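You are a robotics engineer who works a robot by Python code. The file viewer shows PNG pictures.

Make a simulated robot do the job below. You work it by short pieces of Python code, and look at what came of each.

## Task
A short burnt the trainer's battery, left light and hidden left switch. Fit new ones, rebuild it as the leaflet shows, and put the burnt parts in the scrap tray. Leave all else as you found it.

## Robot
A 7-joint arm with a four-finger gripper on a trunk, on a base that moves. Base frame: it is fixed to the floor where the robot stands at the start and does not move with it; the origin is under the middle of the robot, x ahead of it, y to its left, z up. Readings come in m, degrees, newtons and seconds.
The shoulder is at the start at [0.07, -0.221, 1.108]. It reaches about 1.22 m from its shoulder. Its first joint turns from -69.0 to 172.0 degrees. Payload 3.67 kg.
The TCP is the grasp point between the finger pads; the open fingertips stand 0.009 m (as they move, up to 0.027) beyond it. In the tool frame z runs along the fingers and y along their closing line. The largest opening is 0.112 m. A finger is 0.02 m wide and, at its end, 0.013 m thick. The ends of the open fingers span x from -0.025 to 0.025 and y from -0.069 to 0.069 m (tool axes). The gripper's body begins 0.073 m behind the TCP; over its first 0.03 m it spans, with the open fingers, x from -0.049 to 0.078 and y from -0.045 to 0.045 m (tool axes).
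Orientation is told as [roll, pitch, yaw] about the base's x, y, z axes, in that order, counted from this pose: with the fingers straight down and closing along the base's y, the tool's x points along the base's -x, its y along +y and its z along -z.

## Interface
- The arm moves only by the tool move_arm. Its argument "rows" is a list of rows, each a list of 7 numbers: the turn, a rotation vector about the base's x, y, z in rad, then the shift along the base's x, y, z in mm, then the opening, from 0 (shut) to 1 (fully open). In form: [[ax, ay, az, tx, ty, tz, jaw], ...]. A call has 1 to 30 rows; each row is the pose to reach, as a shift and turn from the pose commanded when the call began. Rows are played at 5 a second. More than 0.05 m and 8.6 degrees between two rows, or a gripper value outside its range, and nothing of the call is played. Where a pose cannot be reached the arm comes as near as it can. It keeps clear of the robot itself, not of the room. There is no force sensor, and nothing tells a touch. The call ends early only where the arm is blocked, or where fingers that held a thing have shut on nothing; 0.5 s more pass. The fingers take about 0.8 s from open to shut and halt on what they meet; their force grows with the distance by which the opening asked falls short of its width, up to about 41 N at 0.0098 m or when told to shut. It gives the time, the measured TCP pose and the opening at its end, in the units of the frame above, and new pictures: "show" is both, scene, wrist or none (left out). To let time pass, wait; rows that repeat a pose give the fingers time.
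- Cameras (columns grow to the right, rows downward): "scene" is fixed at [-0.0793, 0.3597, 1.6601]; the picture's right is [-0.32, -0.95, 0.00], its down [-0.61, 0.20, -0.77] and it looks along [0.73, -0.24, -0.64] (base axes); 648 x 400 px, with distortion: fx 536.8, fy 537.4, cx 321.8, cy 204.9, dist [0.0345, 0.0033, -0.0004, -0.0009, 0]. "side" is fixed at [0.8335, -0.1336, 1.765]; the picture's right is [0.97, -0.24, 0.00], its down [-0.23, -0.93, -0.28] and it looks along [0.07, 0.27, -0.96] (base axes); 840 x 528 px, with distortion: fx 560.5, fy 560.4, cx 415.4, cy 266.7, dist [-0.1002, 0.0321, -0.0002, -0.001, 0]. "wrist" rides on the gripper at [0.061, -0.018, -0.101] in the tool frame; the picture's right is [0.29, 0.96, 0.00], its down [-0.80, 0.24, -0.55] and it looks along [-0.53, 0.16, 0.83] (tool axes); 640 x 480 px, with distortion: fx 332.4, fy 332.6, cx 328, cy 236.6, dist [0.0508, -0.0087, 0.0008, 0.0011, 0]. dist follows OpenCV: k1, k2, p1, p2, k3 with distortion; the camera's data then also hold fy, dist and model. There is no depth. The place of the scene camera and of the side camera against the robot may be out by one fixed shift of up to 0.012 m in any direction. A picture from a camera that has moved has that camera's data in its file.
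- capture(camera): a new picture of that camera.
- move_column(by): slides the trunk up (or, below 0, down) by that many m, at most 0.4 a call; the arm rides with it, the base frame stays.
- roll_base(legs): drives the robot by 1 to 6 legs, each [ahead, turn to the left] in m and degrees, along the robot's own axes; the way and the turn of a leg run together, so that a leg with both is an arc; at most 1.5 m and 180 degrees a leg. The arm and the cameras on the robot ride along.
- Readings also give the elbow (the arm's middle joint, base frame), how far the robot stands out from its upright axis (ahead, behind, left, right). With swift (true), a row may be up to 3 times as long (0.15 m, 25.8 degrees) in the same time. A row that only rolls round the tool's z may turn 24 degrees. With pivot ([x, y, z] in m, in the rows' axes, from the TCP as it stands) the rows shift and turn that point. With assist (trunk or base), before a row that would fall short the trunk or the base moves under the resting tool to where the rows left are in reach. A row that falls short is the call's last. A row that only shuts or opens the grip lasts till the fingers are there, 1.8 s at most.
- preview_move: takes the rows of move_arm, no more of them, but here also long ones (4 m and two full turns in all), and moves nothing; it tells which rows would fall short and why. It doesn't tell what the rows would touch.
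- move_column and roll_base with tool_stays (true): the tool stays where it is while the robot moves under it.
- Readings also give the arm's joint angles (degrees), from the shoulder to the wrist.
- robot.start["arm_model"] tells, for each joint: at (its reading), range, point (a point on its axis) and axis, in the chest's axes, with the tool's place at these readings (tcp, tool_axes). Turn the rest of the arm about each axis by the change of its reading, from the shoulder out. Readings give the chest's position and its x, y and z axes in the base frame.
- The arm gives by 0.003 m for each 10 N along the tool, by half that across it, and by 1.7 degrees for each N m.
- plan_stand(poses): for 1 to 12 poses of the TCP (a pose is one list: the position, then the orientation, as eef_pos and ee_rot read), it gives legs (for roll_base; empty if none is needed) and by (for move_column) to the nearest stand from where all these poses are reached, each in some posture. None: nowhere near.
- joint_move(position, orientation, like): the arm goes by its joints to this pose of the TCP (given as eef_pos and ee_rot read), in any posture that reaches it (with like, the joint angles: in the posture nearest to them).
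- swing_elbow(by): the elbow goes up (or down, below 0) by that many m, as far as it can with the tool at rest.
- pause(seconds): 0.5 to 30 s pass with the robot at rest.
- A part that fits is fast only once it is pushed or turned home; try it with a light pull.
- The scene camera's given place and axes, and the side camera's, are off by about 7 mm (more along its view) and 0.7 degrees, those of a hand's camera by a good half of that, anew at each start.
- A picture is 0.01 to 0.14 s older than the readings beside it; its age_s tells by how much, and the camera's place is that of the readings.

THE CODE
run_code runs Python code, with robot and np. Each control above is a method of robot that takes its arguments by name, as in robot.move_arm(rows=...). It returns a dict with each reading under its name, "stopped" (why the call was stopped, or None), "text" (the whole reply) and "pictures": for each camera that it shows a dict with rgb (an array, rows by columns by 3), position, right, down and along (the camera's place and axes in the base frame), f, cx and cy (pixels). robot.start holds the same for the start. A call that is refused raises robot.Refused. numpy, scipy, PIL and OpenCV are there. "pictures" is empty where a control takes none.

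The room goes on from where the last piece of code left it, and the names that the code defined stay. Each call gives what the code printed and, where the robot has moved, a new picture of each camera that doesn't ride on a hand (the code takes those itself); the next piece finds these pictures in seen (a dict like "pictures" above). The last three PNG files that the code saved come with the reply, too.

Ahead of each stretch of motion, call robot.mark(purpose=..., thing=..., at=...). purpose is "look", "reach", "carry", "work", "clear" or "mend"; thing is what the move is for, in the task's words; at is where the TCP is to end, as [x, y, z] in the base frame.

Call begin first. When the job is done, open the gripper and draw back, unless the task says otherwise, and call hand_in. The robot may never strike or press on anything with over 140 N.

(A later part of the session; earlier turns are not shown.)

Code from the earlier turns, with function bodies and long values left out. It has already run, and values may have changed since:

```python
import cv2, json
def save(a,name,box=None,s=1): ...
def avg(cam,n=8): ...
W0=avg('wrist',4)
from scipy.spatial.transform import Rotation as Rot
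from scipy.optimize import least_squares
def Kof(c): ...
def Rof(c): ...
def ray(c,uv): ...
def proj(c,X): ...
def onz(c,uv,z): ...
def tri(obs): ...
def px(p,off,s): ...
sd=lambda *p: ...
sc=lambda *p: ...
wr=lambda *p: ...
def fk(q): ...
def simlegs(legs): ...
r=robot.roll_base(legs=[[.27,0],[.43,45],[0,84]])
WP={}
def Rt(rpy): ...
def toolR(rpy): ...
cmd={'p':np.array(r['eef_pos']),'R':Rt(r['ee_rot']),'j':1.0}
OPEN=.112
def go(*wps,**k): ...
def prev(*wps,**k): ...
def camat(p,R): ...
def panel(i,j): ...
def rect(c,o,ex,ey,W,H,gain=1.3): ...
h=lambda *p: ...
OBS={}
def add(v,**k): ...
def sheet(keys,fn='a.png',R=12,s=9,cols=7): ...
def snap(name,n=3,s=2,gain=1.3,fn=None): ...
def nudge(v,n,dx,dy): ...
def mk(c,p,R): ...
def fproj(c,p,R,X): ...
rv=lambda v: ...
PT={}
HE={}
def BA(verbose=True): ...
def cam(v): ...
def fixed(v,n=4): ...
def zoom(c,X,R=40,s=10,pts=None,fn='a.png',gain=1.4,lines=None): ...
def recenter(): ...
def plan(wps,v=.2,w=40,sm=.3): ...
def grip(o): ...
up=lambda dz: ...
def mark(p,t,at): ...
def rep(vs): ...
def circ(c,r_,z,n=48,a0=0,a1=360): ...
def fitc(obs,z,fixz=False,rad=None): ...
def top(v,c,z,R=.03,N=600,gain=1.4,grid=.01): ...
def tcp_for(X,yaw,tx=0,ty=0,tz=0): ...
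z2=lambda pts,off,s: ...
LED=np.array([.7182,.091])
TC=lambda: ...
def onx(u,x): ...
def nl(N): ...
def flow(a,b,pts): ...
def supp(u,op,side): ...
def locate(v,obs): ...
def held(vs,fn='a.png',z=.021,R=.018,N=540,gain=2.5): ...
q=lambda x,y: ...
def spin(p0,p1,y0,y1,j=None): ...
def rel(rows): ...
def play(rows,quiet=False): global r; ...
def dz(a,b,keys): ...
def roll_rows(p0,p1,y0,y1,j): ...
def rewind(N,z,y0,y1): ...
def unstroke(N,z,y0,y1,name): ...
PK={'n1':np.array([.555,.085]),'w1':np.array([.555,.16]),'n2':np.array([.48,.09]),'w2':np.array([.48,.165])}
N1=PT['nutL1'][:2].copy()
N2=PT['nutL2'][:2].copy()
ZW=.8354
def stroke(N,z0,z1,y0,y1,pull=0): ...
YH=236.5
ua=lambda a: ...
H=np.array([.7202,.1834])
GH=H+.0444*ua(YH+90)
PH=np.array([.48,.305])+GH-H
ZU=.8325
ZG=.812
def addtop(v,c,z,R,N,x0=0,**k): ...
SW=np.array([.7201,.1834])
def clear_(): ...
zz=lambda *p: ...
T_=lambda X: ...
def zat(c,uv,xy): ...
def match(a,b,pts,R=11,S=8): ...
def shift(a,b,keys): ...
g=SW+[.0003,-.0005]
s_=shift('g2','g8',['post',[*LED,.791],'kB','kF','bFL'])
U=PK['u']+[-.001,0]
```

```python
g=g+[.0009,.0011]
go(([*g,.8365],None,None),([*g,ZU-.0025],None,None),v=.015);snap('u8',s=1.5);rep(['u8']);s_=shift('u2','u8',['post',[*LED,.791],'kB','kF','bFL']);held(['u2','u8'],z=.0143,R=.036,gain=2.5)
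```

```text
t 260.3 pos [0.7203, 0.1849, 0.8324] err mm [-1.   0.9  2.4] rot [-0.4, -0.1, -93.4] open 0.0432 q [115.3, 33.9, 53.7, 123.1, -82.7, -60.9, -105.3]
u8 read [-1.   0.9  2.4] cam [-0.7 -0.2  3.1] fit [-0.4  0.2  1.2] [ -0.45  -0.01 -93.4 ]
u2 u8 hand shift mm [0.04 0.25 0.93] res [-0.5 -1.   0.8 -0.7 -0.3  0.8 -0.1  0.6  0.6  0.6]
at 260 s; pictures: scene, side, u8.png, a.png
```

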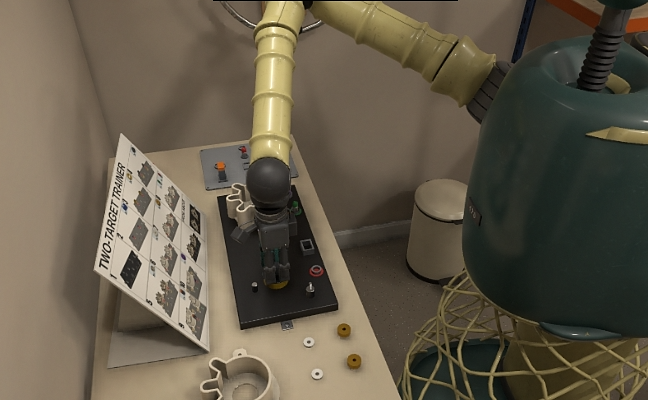

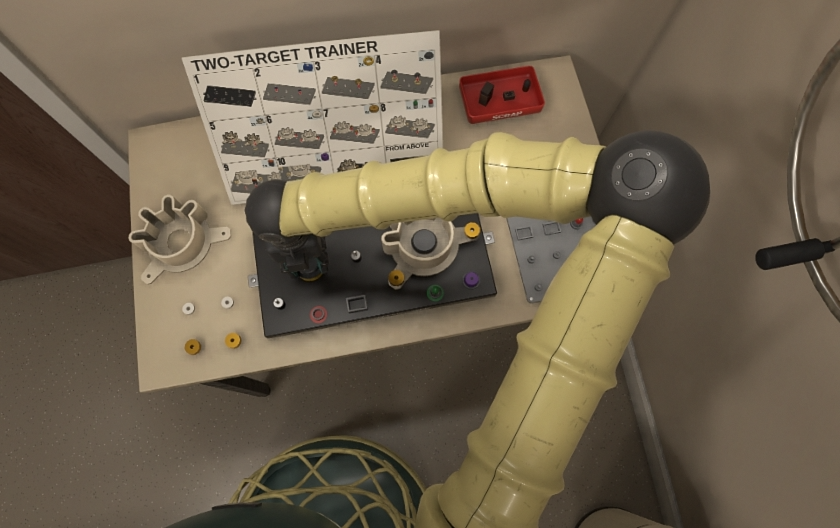

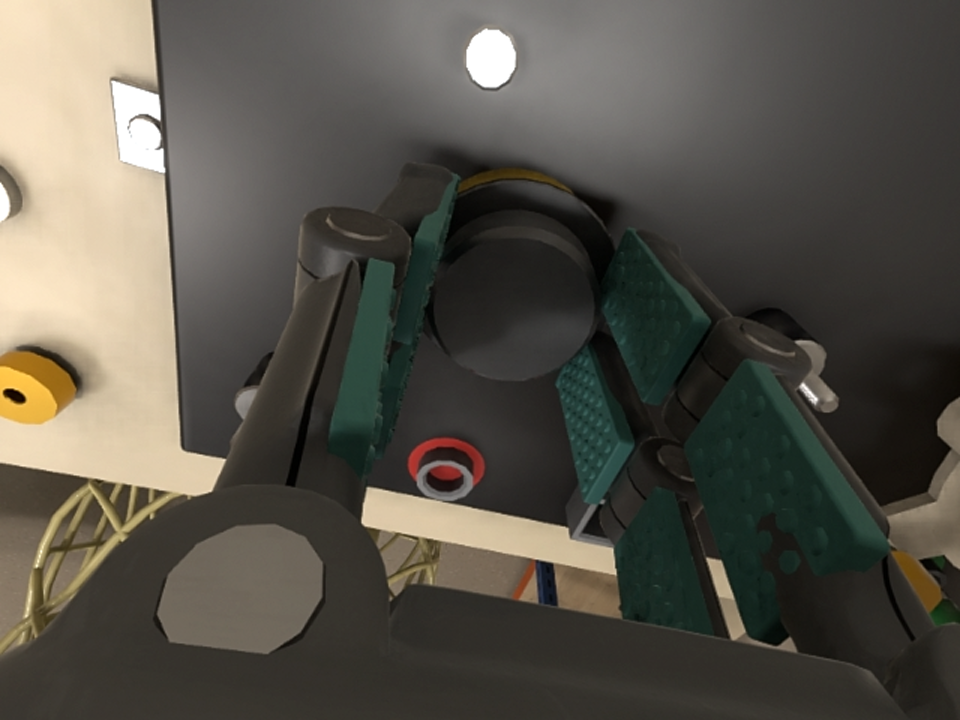

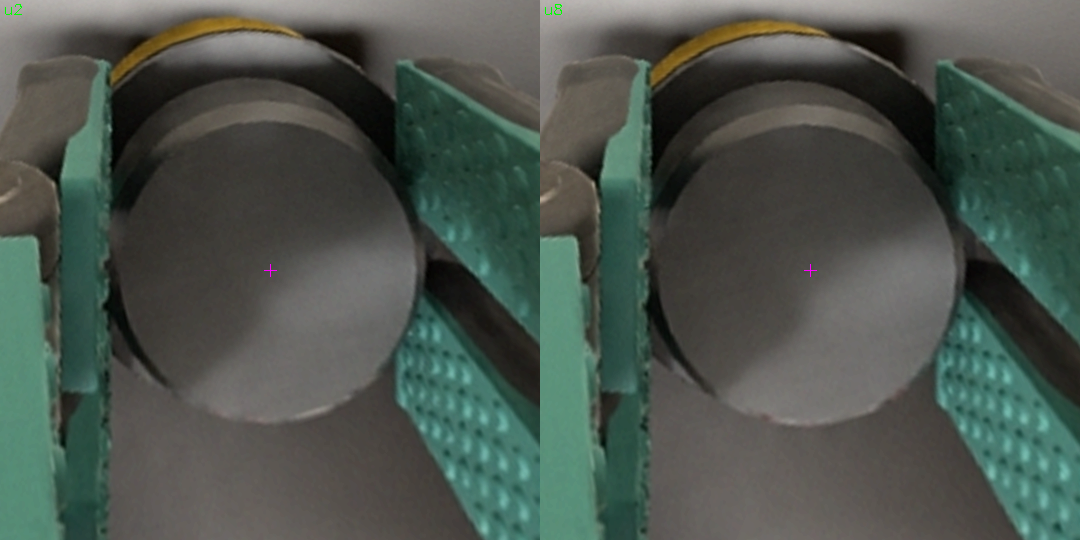

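```python
def gray(v): return cv2.cvtColor(WP[v]['rgb'],cv2.COLOR_RGB2GRAY)
def track(a,b,uv,R=12,S=14):
    A=cv2.resize(gray(a).astype('f4'),None,fx=4,fy=4,interpolation=cv2.INTER_CUBIC);B=cv2.resize(gray(b).astype('f4'),None,fx=4,fy=4,interpolation=cv2.INTER_CUBIC);out=[]
    for u in uv:
        c=(float(u[0]*4+1.5),float(u[1]*4+1.5));m=cv2.matchTemplate(cv2.getRectSubPix(B,(8*(R+S)+1,)*2,c),cv2.getRectSubPix(A,(8*R+1,)*2,c),cv2.TM_CCOEFF_NORMED);l=cv2.minMaxLoc(m)[3];out.append(np.array(u)+(np.array(l)-4*S)/4)
    return np.array(out)
def shift(a,b,keys,S=14):
    X=np.array([PT[k] if isinstance(k,str) else k for k in keys]);ca,cb=cam(a),cam(b);U=track(a,b,proj(ca,X),S=S)
    def f(x):
        M=rv(x[3:])@cb['M'];p=ca['p']+x[:3];return np.r_[(fproj(ca,p+M@HE['T'],M@HE['RC'],X)-U).ravel()/.2,x[3:]/.002]
    s=least_squares(f,np.zeros(6),x_scale=1e-3,loss='soft_l1');print(a,b,'hand shift mm',(s.x[:3]*1e3).round(2),'turn',Rot.from_matrix(rv(s.x[3:])@cb['M']@ca['M'].T).as_rotvec(degrees=True).round(2),'res',(s.fun[:-3]*.2).round(1));return s.x[:3]*1e3
KU=['post',[*LED,.791],'kB','kF','bFL',[*PK['n1'],.7745]]
shift('u2','u8',KU);shift('g2','g8',KU[:5]);shift('u4','u6',['post','st2',[*N2,.803]])
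uv=[(343,141),(343,252),(305,232),(385,225),(320,124),(370,126)];print(track('u2','u8',uv,S=3)-uv)
```

```text
u2 u8 hand shift mm [0.09 0.66 0.33] turn [-0.15  0.22  0.29] res [ 0.   0.   0.   0.   0.  -0.  -0.1 -0.1 -0.1 -0.1  0.1  0.1]
g2 g8 hand shift mm [-0.43  0.11  0.67] turn [-0.09 -0.15  0.21] res [-0.1  0.1  0.7  0.1 -0.1 -0.3  0.1 -0.1 -0.1  0. ]
u4 u6 hand shift mm [1.11 0.59 0.43] turn [-0.21  0.02  0.26] res [-0.   0.  -0.  -0.1  0.1  0.1]
[[ 3.    0.75]
 [ 1.5   0.25]
 [-0.75  0.25]
 [ 0.    0.  ]
 [ 2.    0.25]
 [-1.5   0.75]]
at 260 s; pictures: none, as the robot has not moved
```

```python
mark('clear','left button',[*g,.87]);play([(np.array([*g,ZU+.0005]),cmd['R'],.055/OPEN)])
mark('reach','left housing',[*PH,.816])
go(([*g,.868],None,None),([.60,.24,.885],248,.028),([*PH,.872],YH,None),([*PH,.85],None,None),v=[.08,.16,.16,.08]);snap('h8',s=1.5)
HP=np.array([.48,.305]);save(np.hstack([top('h7',HP+[.02,0],.813,.08,800,1.2),top('h8',HP+[.02,0],.813,.08,800,1.2)]),'b.png')
```

```text
t 261.1 pos [0.7206, 0.1858, 0.8327] err mm [-0.7  1.8 -0.3] rot [0.0, -0.1, -93.3] open 0.0548 q [115.5, 33.7, 53.7, 123.0, -82.4, -61.2, -105.3]
t 264.1 pos [0.5159, 0.2796, 0.8498] err mm [-1.1 -0.9 -0.2] rot [-0.2, 0.0, -123.7] open 0.0283 q [112.6, 9.5, 60.0, 102.2, -71.2, -61.4, -73.7]
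at 264 s; pictures: scene, side, h8.png, b.png
```

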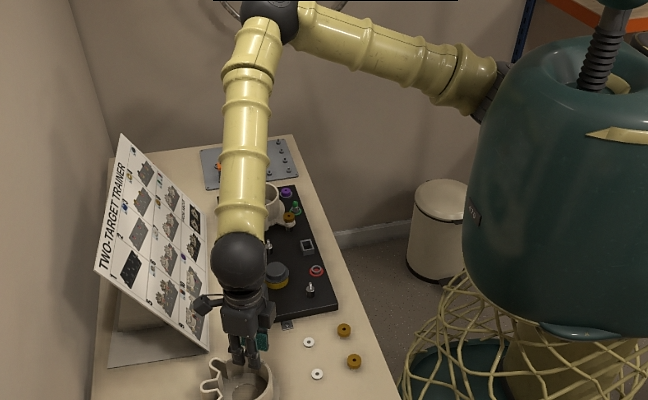

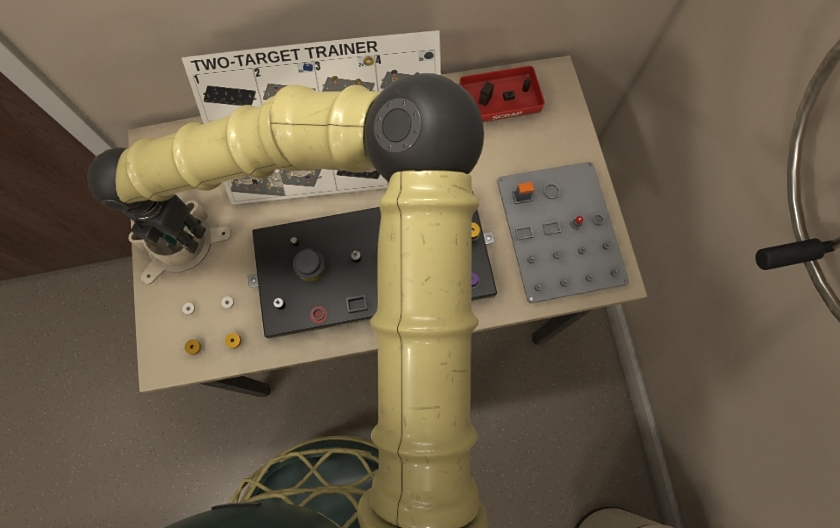

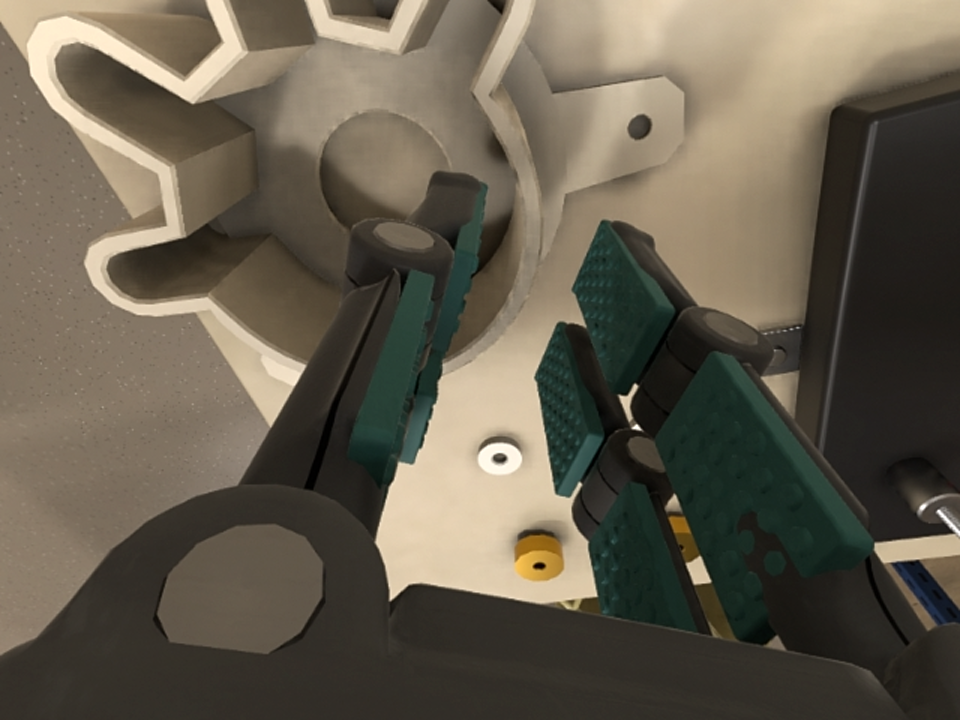

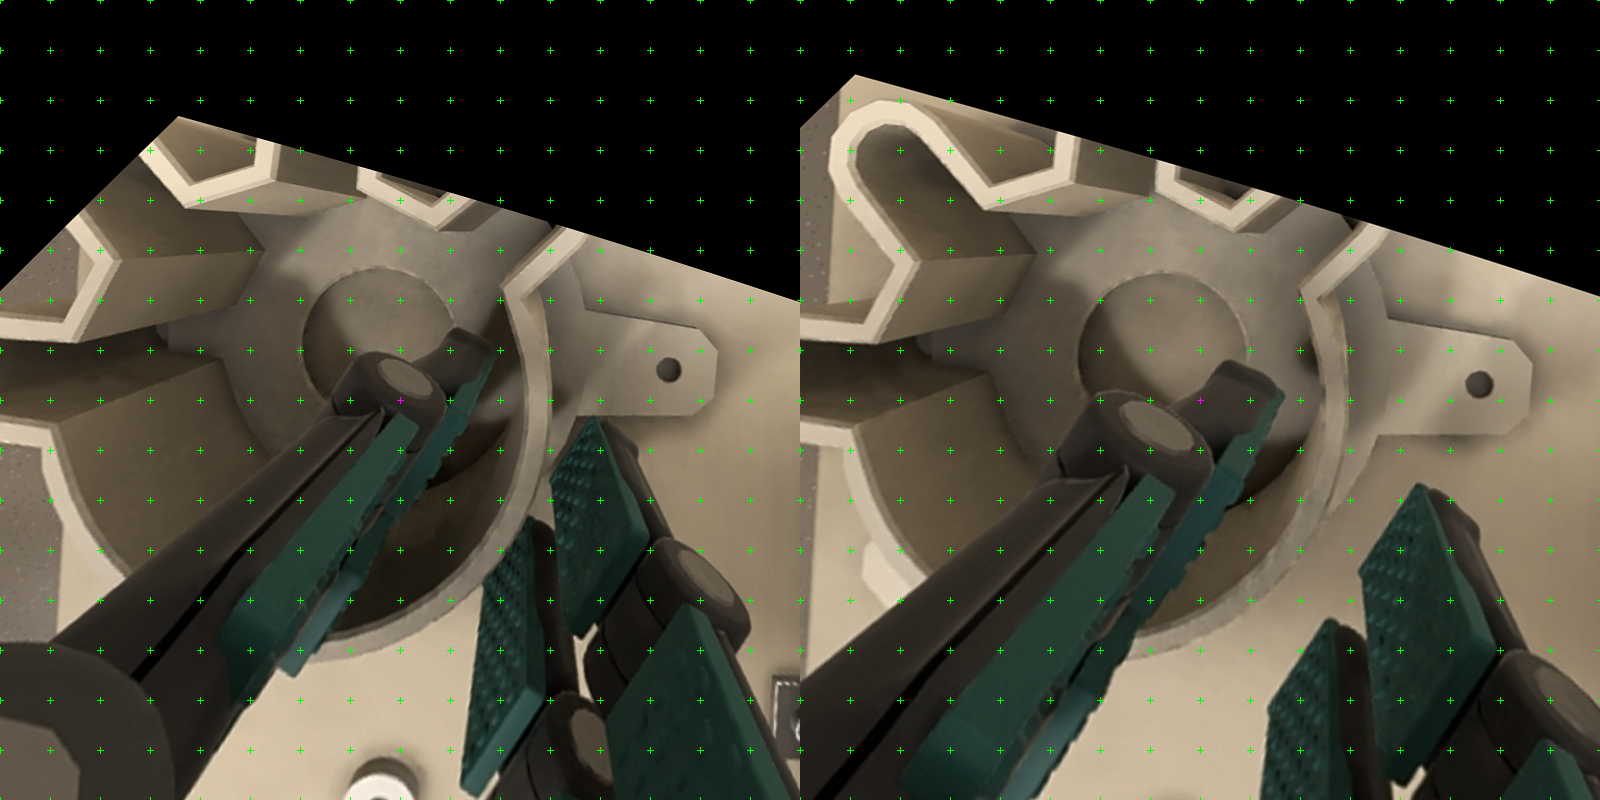

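```python
go(([*PH,.823],None,None),([*PH,.8158],None,None),v=[.07,.03]);grip(0);snap('h9',s=1)
mark('carry','left housing',[*GH,.859])
go(([*PH,.87],None,None),([*(PH+[.02,-.01]),.902],None,None),([*GH,.906],237.05,None),([*GH,.880],None,None),v=[.08,.12,.16,.05]);snap('h10',s=2,gain=1.1);rep(['h3','h10'])
c3=cam('h3');q1=lambda x,y:np.array([(x+.5)/1.5-.5,(y+.5)/1.5-.5])
HF=[(q1(97,124),.856),(q1(165,55),.856),(q1(374,59),.856),(q1(471,106),.856),(q1(82,203),.856),(q1(98,292),.856),(q1(140,370),.856),(q1(569,103),.807),(q1(709,84),.807),(q1(733,104),.807),(q1(731,158),.807),(q1(706,188),.807)]
XH=np.array([c3['M'].T@(onz(c3,u,z)-c3['p']) for u,z in HF])
def inhand(v):
    U_=track('h3',v,[u for u,z in HF],R=7,S=8)
    s=least_squares(lambda x:(fproj(W0,HE['T'],HE['RC'],XH@rv(x[3:]).T+x[:3])-U_).ravel(),np.zeros(6),x_scale=1e-3,loss='soft_l1',f_scale=.3);print(v,'in hand mm',(s.x[:3]*1e3).round(2),'deg',np.degrees(s.x[3:]).round(2),'max res',np.abs(s.fun).max().round(2));return s.x
inhand('h4');x=inhand('h10');cb=cam('h10')
dm=match('h3','h10',['nutR1',[*PK['n1'],.7745],[*PK['n2'],.7745]])
for n,N in(('N1',N1),('N2',N2),('H',H)):
    Xt=c3['M'].T@(np.r_[N,.805]-c3['p']);print(n,'hole minus stud',((cb['p']+cb['M']@(rv(x[3:])@Xt+x[:3])-np.r_[N,.805])*1e3).round(2))
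```

```text
t 265.6 pos [0.5162, 0.2814, 0.8173] err mm [-0.8  0.9  1.5] rot [-0.1, 0.2, -123.6] open 0.0283 q [110.4, 8.7, 58.6, 101.8, -73.5, -59.7, -72.7]
t 266.1 pos [0.5166, 0.2816, 0.817] err mm [-0.4  1.1  1.2] rot [-0.1, 0.2, -123.6] open 0.0133 q [110.4, 8.7, 58.6, 101.7, -73.5, -59.7, -72.8]
t 269.9 pos [0.7571, 0.1598, 0.8806] err mm [-0.1  0.9  0.6] rot [-0.1, 0.1, -123.2] open 0.0133 q [122.5, 38.8, 51.6, 127.4, -78.8, -62.5, -78.8]
h3 read [ 0.8  2.1 -1.5] cam [-0.5  1.1 -1.2] fit [ 0.   0.7 -0.6] [  -0.03   -0.17 -122.94]
h10 read [-0.1  0.9  0.6] cam [ 0.1  0.5 -0.3] fit [-0.   0.3  0.1] [  -0.1     0.11 -123.1 ]
h4 in hand mm [-0.01 -0.09  0.07] deg [-0.07  0.08  0.21] max res 0.44
h10 in hand mm [-0.87 -0.24  1.76] deg [-0.22 -0.23  1.7 ] max res 0.63
   [0.8695 0.1125 0.8266] appears shifted mm [8.   4.75] score 0.49
   [0.555  0.085  0.7745] appears shifted mm [0.75 1.5 ] score 0.99
   [0.48   0.09   0.7745] appears shifted mm [1.   1.25] score 0.46
N1 hole minus stud [-1.55  2.52 18.87]
N2 hole minus stud [ 0.11 -2.51 19.26]
H hole minus stud [ 0.32  0.35 19.01]
at 270 s; pictures: scene, side, h9.png, h10.png
```

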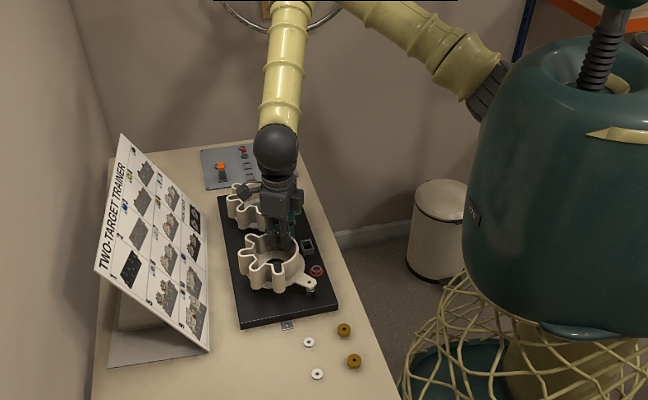

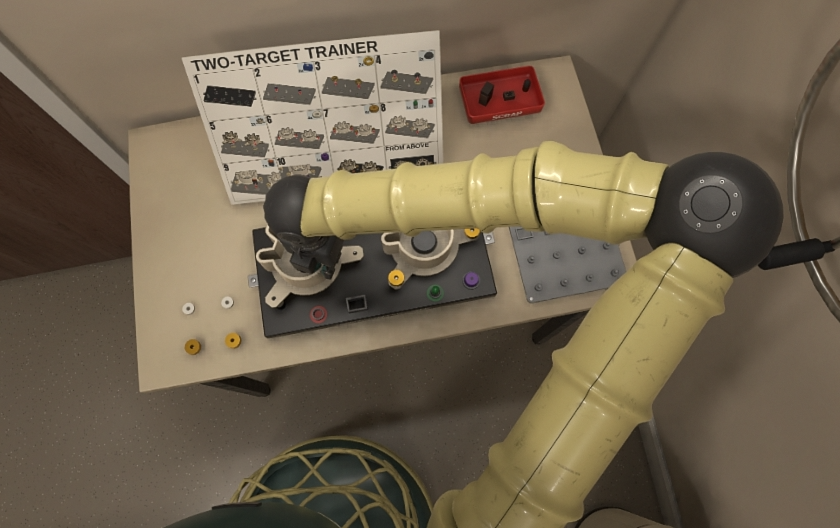

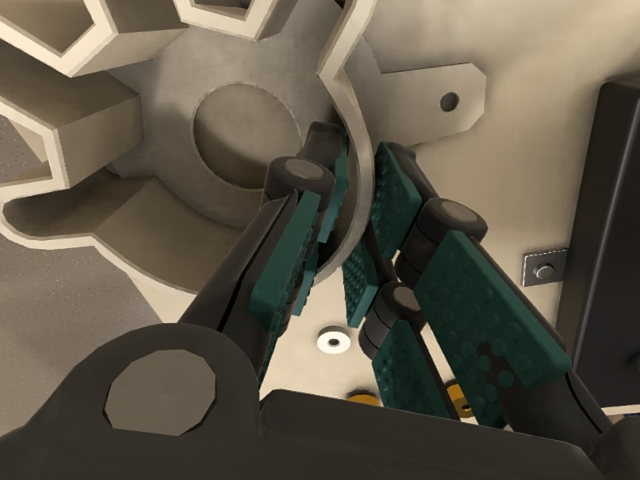

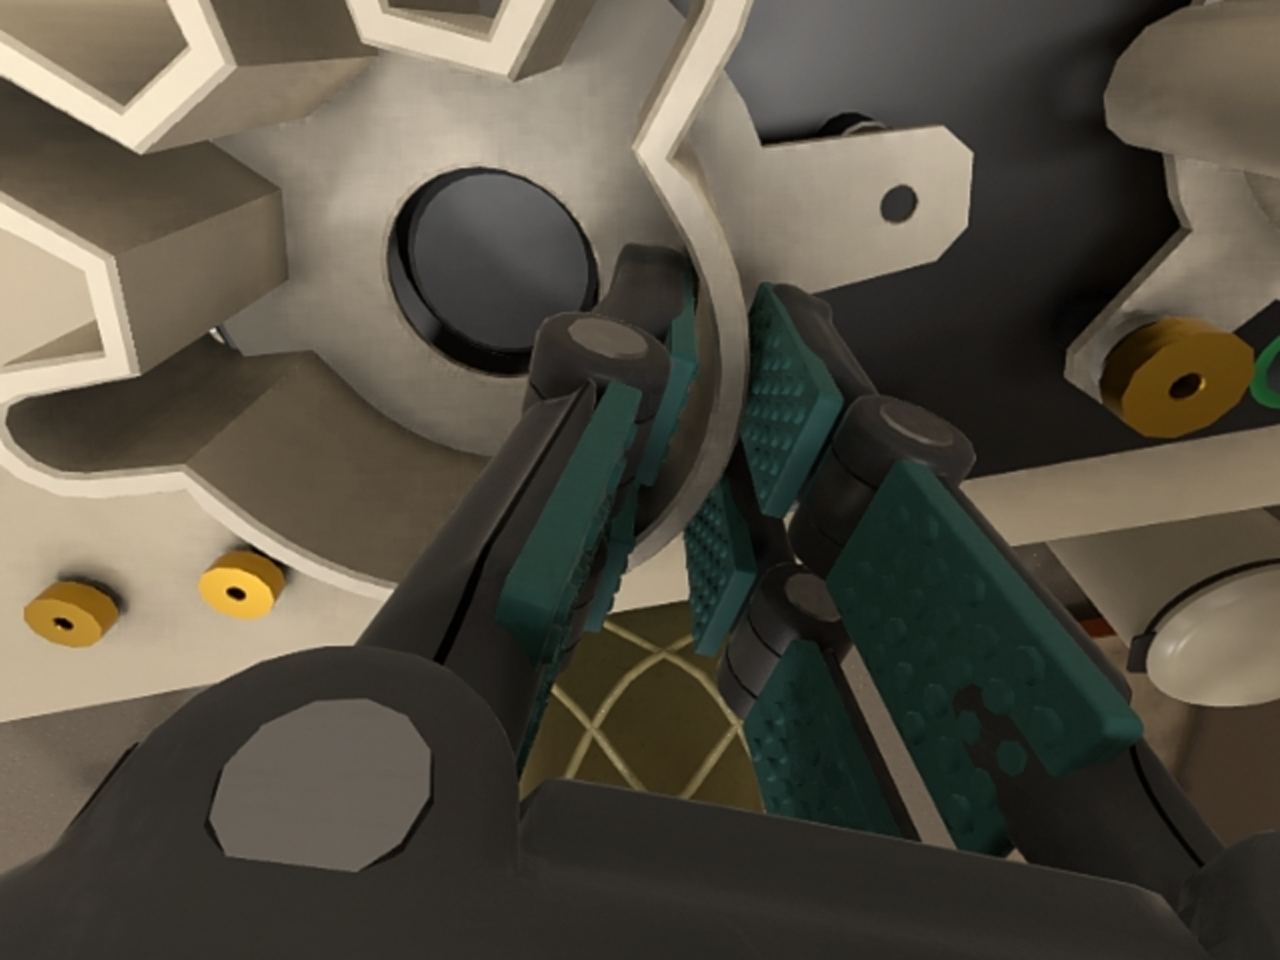

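```python
add('h10',nutR1=(1187,386),re1=(1064,381),re2=(1191,230),pn1=(236,594),pn2=(63,625))
add('h3',nutR1=q(939,326),re1=q(833,316),re2=q(942,192),pn1=q(154,475),pn2=q(16,499),st2=q(689,155))
add('h4',nutR1=q(874,269),re1=q(788,266),re2=q(876,157),pn1=q(191,432),pn2=q(65,455))
add('h1',re1=(1032,339),re2=(1144,198),pn1=(258,560),pn2=(96,590))
add('u5',st1=q(30,483),st2=q(501,446),post=q(177,189),nutR1=q(611,602),hFL=q(378,549),hFR=q(447,563))
sheet([k for k in OBS if k[0] in('h10','h3','h4','h1','u5')]+[('u4','st2')])
```

```text
at 270 s; pictures: a.png
```

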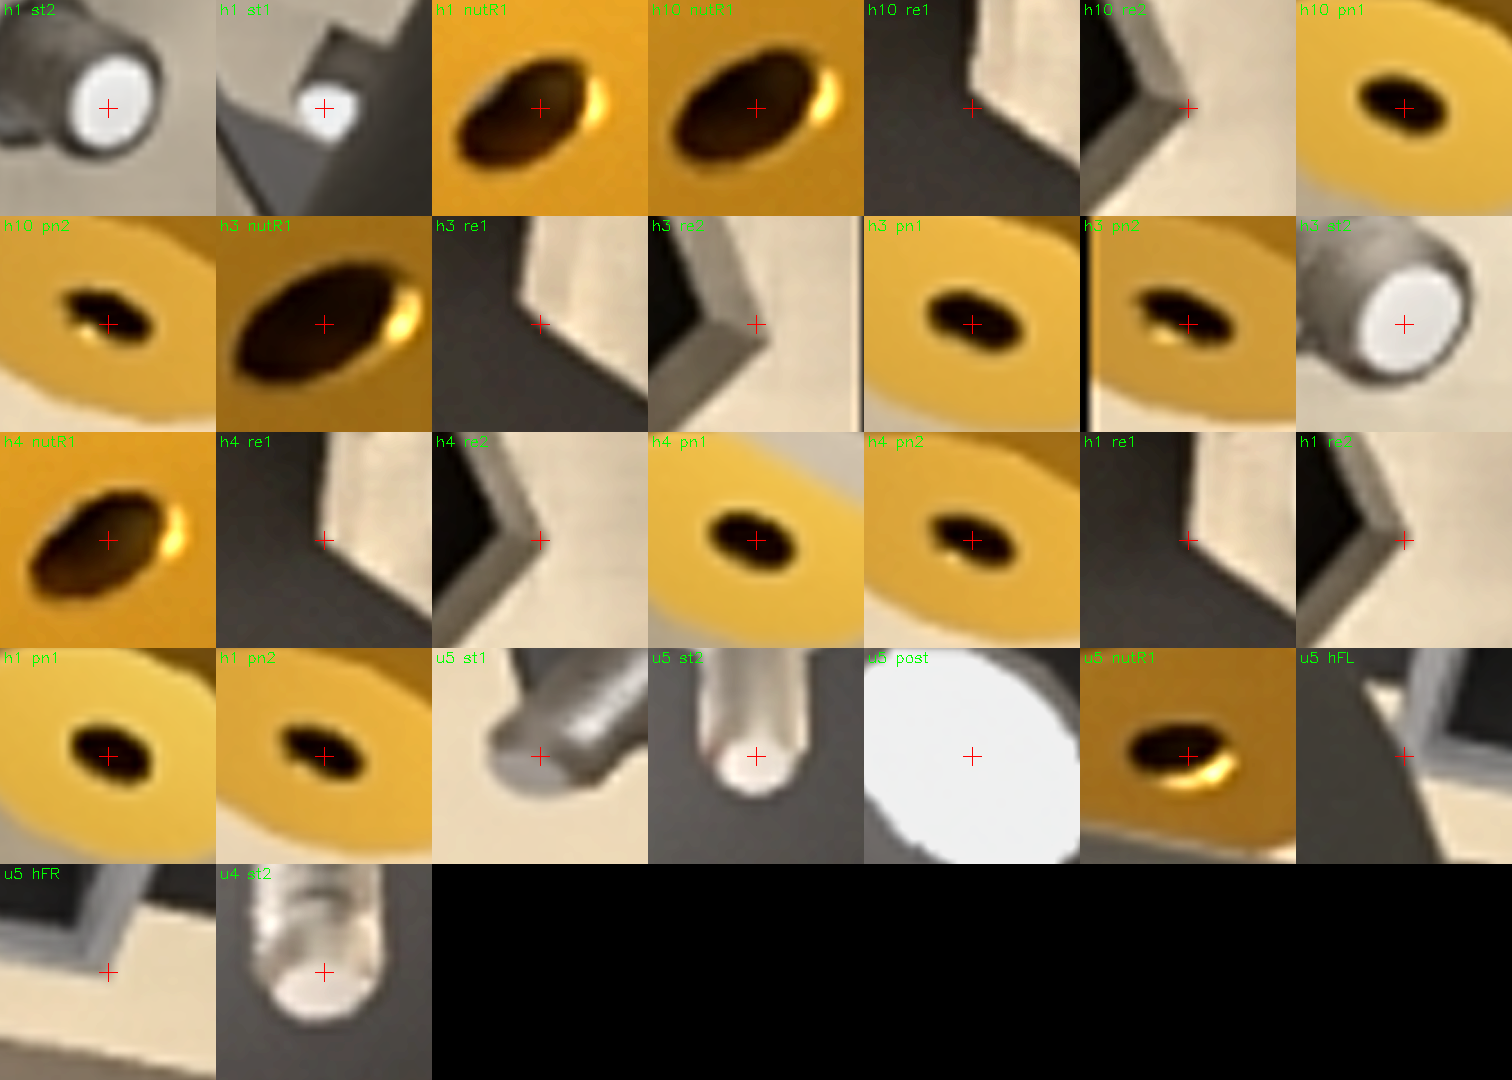

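```python
for a in [('h1','st2',3,-6),('h1','st1',3,4),('h1','nutR1',-9,4),('h10','nutR1',-2,-2),('h10','re1',-4,-16),('h10','re2',2,1),('h10','pn1',-1,-3),('h10','pn2',-2,-5),('h3','nutR1',3,0),('h3','re1',-23,-19),('h3','re2',12,17),('h3','pn1',3,-2),('h3','pn2',-5,-5),('h3','st2',6,-4),('h4','nutR1',0,4),('h4','re1',-8,-1),('h4','re2',7,2),('h4','pn1',-4,2),('h4','pn2',0,3),('h1','re1',-2,1),('h1','re2',3,-3),('h1','pn1',3,-1),('h1','pn2',-2,-2),('u5','st1',-9,15),('u5','st2',-1,12),('u5','hFL',-3,6),('u5','hFR',1,6),('u5','nutR1',-5,0),('u4','st2',-3,19)]: nudge(*a)
for v in('h3','u4'): WP[v]['cmd_']=WP[v].pop('cmd')
BA(['st1','st2','nutL1','nutL2','pn1','pn2','nutR1'])
c3=cam('h3');cb=cam('h10');print(c3['p'],cb['p'],cb['p']-cmd['p'])
XH=np.array([c3['M'].T@(onz(c3,u,z)-c3['p']) for u,z in HF]);x=inhand('h10')
print('N2 hole in h3 minus stud',onz(c3,q1(677,146),.807)[:2]-PT['st2'][:2])
A=[];B=[]
for n,N in(('N1',N1),('N2',N2),('H',H)):
    Xt=rv(x[3:])@(c3['M'].T@(np.r_[N,.805]-c3['p']))+x[:3];A.append(cb['M']@Xt);B.append(np.r_[N,.805]-cb['p']);print(n,((A[-1]-B[-1])*1e3).round(2))
A=np.array(A);B=np.array(B)
s=least_squares(lambda y:((A@rv([0,0,y[2]]).T)[:,:2]+y[:2]-B[:,:2]).ravel()*1e3,np.zeros(3));corr=s.x;print('corr mm',corr[:2]*1e3,'deg',np.degrees(corr[2]))
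print('N2 hole now (direct)',onz(cb,h(899,204),.807+(A[1]-B[1])[2])[:2]-PT['st2'][:2])
```

```text
dt [-6.0043 -4.654   6.9398] [0.2577 0.2023 0.5501] dr [-0.0193  0.2134  0.0312] off [-0.0893  0.0401 -0.1301] ab [-0.325   0.2715  0.4222] ztip [0.0316, 0.06, 0.1119] [0.0265 0.0238 0.0082]
[('b1', 'hBL', array([ 0.1, -1.3])), ('l1', 'hBL', array([0.6, 1.2])), ('m1', 'hBL', array([-0.9,  0.5])), ('u5', 'hFL', array([-1. ,  0.4])), ('finger rms', 0.7004943666780913)]
nutL1 [0.6542 0.1249 0.826 ] [0.3 0.3 0.8]
nutL2 [0.808  0.1785 0.8269] [0.3 0.3 0.7]
nutR1 [0.8694 0.1126 0.8267] [0.3 0.2 0.6]
pn1 [0.5576 0.086  0.7774] [4.8 3.  4.6]
pn2 [0.4869 0.093  0.7794] [6.6 2.9 4.7]
st1 [0.6537 0.1248 0.8207] [0.4 0.4 0.8]
st2 [0.8078 0.1784 0.821 ] [0.3 0.4 0.8]
[0.7575 0.16   0.8588] [0.7573 0.1589 0.8799] [ 0.0001 -0.     -0.0001]
h10 in hand mm [-0.87 -0.25  1.75] deg [-0.22 -0.23  1.7 ] max res 0.63
N2 hole in h3 minus stud [ 0.0009 -0.0011]
N1 [-1.73  1.63 19.09]
N2 [-0.09 -3.35 19.59]
H [ 0.12 -0.52 19.28]
corr mm [0.6313 1.723 ] deg 1.8454980644837393
N2 hole now (direct) [ 0.0005 -0.0041]
at 270 s; pictures: none, as the robot has not moved
```

```python
G2=GH+[.0006,.00205];Y2=237.05+2.3
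go(([*G2,.8797],Y2,None),([*G2,.8745],None,None),v=.012,w=8);snap('h11',s=2,gain=1.1);rep(['h11'])
zoom(fixed('C'),[*N1,.815],25,16,gain=1.3);
```

```text
t 271.2 pos [0.7566, 0.1616, 0.8741] err mm [-1.2  0.7 -0.4] rot [0.0, 0.3, -120.8] open 0.0133 q [122.1, 38.4, 51.3, 127.1, -79.5, -62.2, -80.9]
h11 read [-1.2  0.7 -0.4] cam [-1.5 -0.7 -0.4] fit [-0.7  0.  -0.2] [   0.04    0.34 -120.78]
a.png off (285, 259) s 16
at 271 s; pictures: scene, side, h11.png, a.png
```

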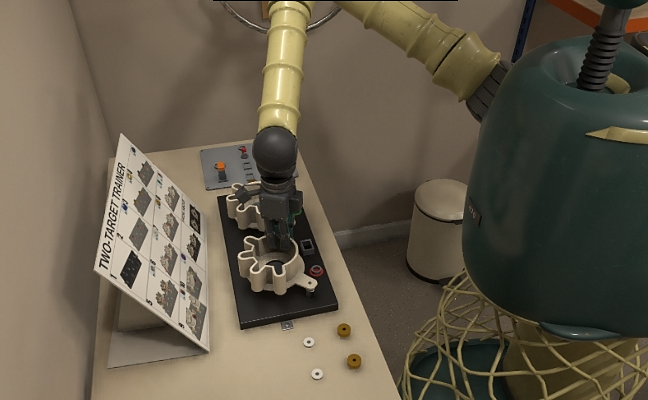

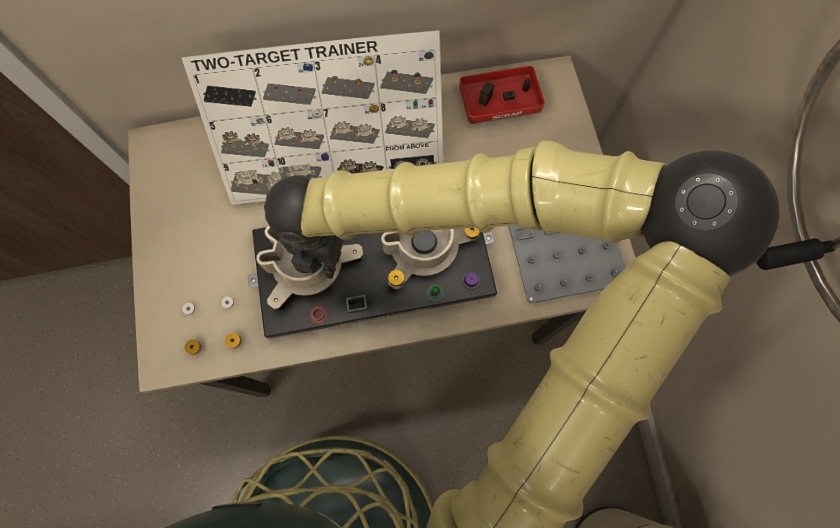

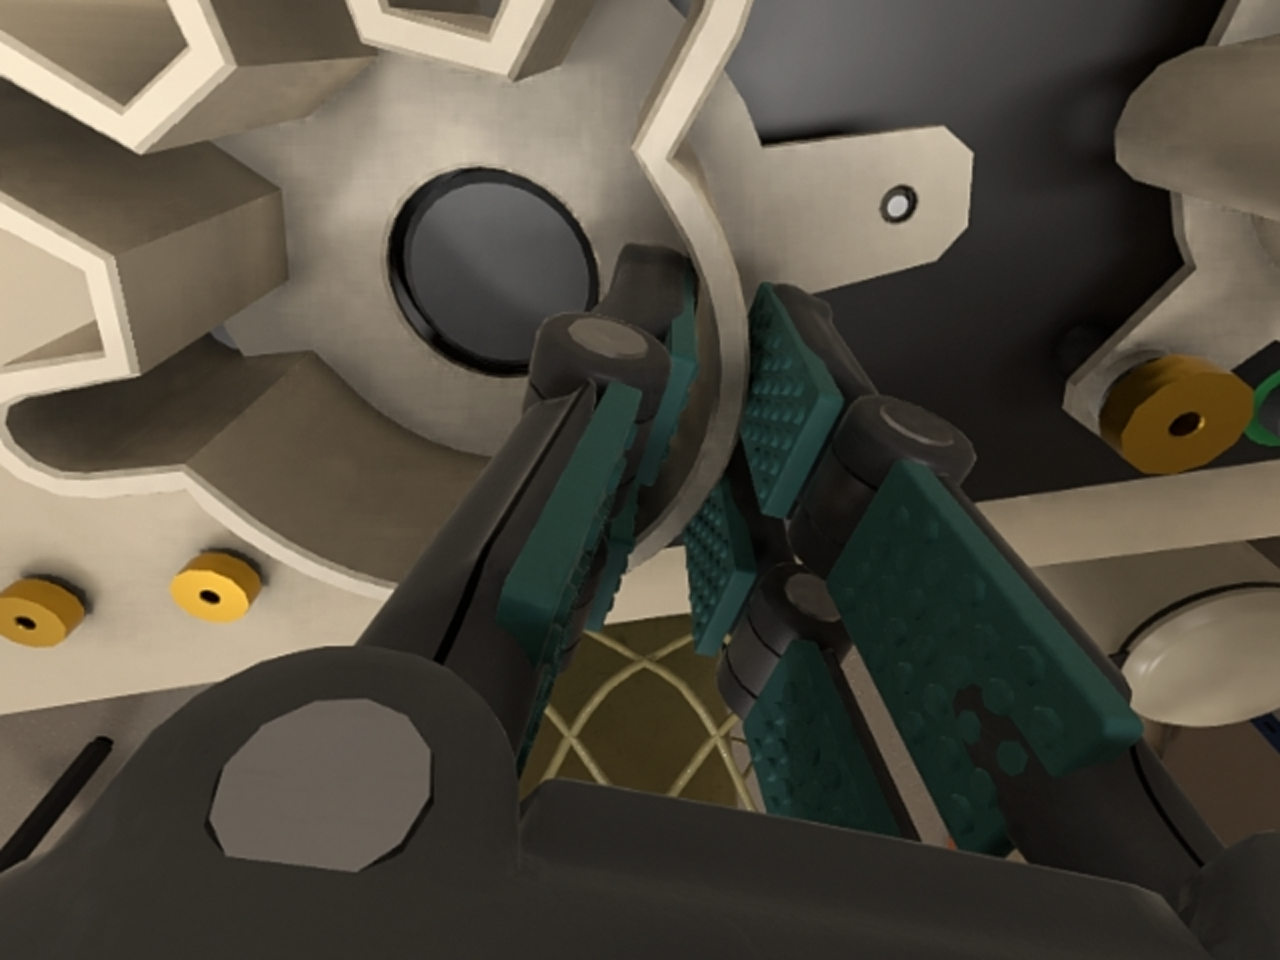

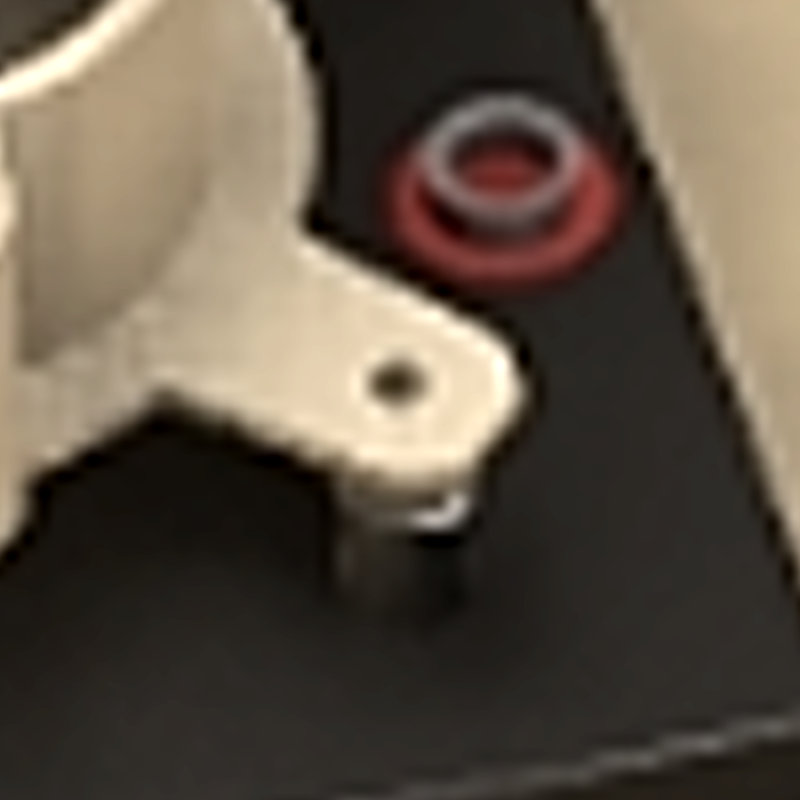

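```python
go(([*G2,.8585],None,None),v=.02);snap('h12',s=1.5,gain=1.1);rep(['h12']);inhand('h12')
assert r['eef_pos'][2]<.8635
mark('clear','left housing',[*G2,.90]);play([(np.array([*G2,.8608]),cmd['R'],.027/OPEN)]);snap('h13',s=1.5,gain=1.1)
mark('reach','front washer',[*PK['w1'],.788])
go(([*G2,.90],None,None),([.72,.16,.912],228,.032),([.58,.16,.90],180,None),([*PK['w1'],.86],176.4,None),([*PK['w1'],.812],None,None),v=[.08,.14,.18,.14,.1]);snap('wa5',s=1)
save(np.hstack([top('wa5',PK['w1'],.7655,.02,500,1.,.005),top('h2',N2,.807,.02,500,1.,.005),top('h13',N2,.807,.02,500,1.,.005)]),'b.png')
```

```text
t 272.8 pos [0.7573, 0.1614, 0.8602] err mm [-0.5  0.5  1.7] rot [-0.1, 0.2, -120.8] open 0.0133 q [120.7, 38.3, 51.0, 127.0, -80.8, -61.5, -80.5]
h12 read [-0.5  0.5  1.7] cam [-0.5  0.5  1.2] fit [-0.3  0.2  0.6] [  -0.18   -0.   -120.73]
h12 in hand mm [-0.88 -0.21  1.72] deg [-0.13 -0.28  1.75] max res 0.55
t 273.5 pos [0.7577, 0.1615, 0.86] err mm [-0.1  0.6 -0.8] rot [-0.1, 0.2, -120.8] open 0.0266 q [120.7, 38.4, 50.9, 127.0, -80.8, -61.5, -80.5]
t 277.0 pos [0.555, 0.1614, 0.8107] err mm [ 0.   1.4 -1.3] rot [0.0, 0.2, 176.6] open 0.0322 q [119.8, 9.3, 50.6, 119.8, -75.8, -48.4, -1.3]
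at 277 s; pictures: scene, side, h13.png, wa5.png, b.png
```

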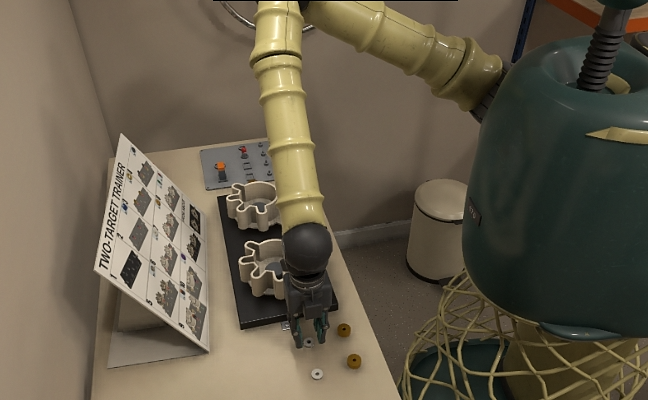

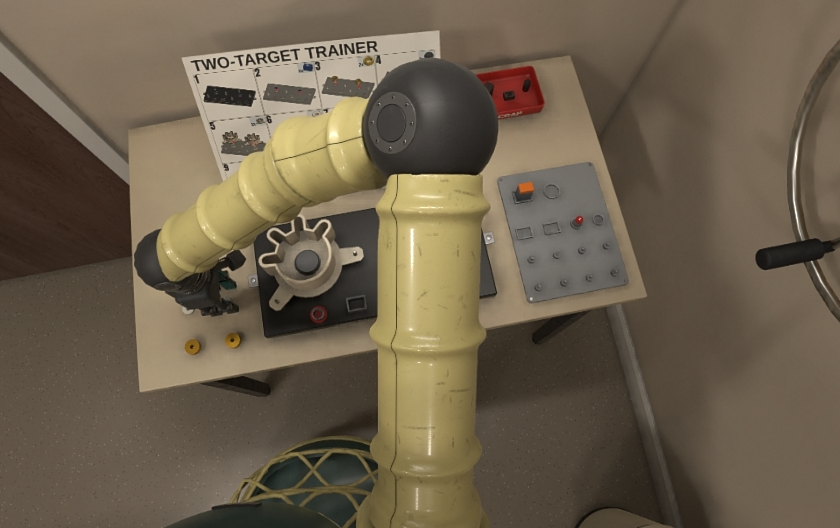

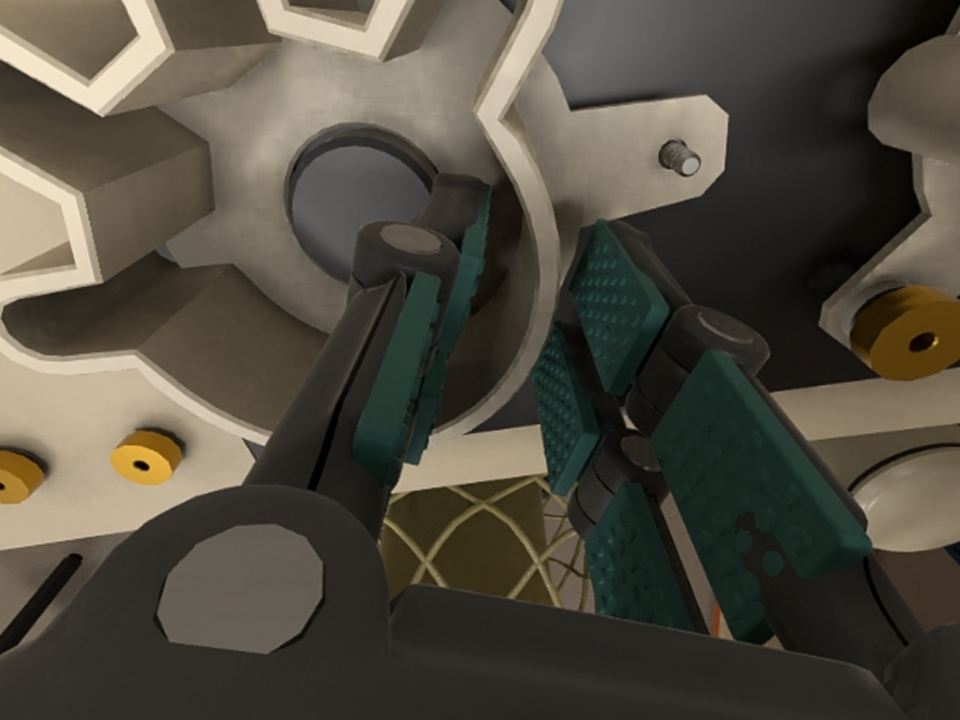

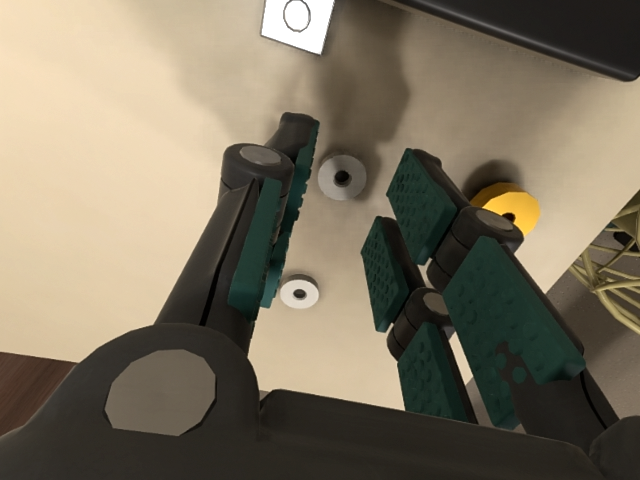

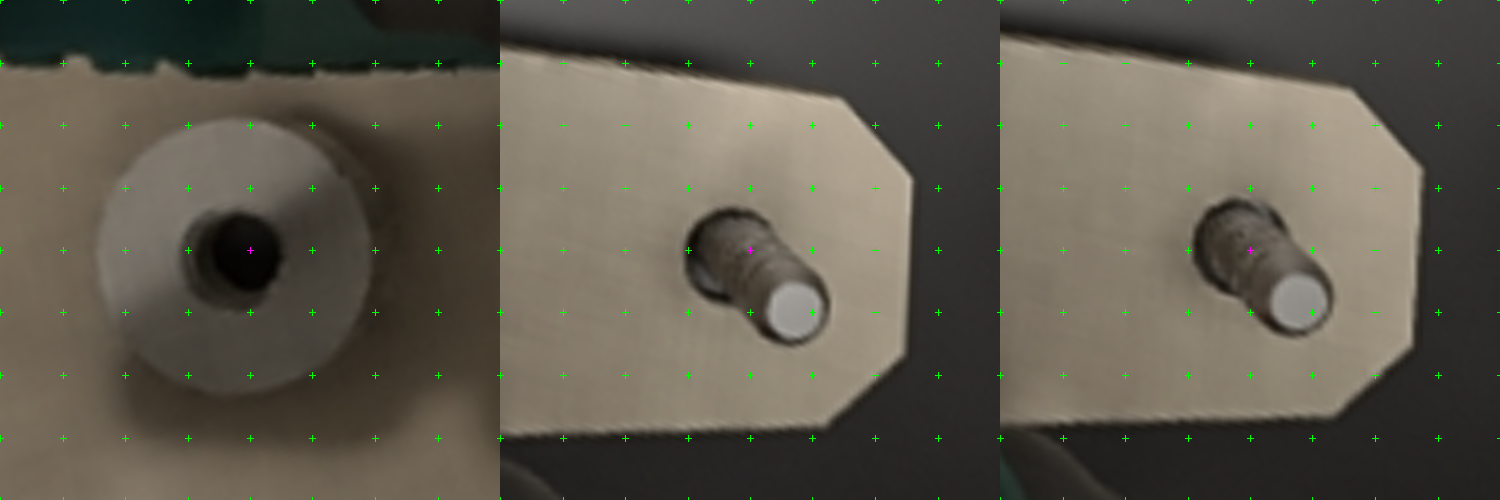

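```python
g=PK['w1']+[-.001,-.0008]
go(([*g,.794],None,None),([*g,.7882],None,None),v=[.06,.025]);grip(.0135);snap('wa6',s=1)
assert abs(r['opening']-.0194)<.001
mark('carry','front washer',[*N1,ZW])
go(([*g,.83],None,None),([.595,.128,.878],205,None),([*(N1-[.005,.003]),.882],224,None),([*N1,.878],226,None),v=[.1,.12,.12,.04]);snap('wa7',s=2);rep(['wa7'])
held(['wa3','wa6','wa7'],z=.023,gain=1.5);save(top('wa7',N1,.821,.015,600,1.5,.005),'b.png')
```

```text
t 278.2 pos [0.5545, 0.1599, 0.787] err mm [ 0.5  0.7 -1.2] rot [0.0, 0.3, 176.5] open 0.0322 q [118.2, 8.4, 49.5, 119.5, -78.1, -47.2, 0.3]
t 279.0 pos [0.5546, 0.16, 0.787] err mm [ 0.6  0.8 -1.2] rot [0.0, 0.3, 176.6] open 0.0199 q [118.2, 8.4, 49.5, 119.5, -78.1, -47.2, 0.3]
t 281.5 pos [0.6512, 0.1266, 0.8769] err mm [-3.1  1.8 -1.1] rot [-0.2, -0.1, -134.0] open 0.019 q [122.9, 26.1, 54.0, 129.5, -77.2, -57.0, -55.1]
wa7 read [-3.1  1.8 -1.1] cam [-2.5  0.7 -1.9] fit [-1.3  0.6 -0.7] [  -0.19   -0.15 -134.17]
at 282 s; pictures: scene, side, wa7.png, a.png, b.png
```

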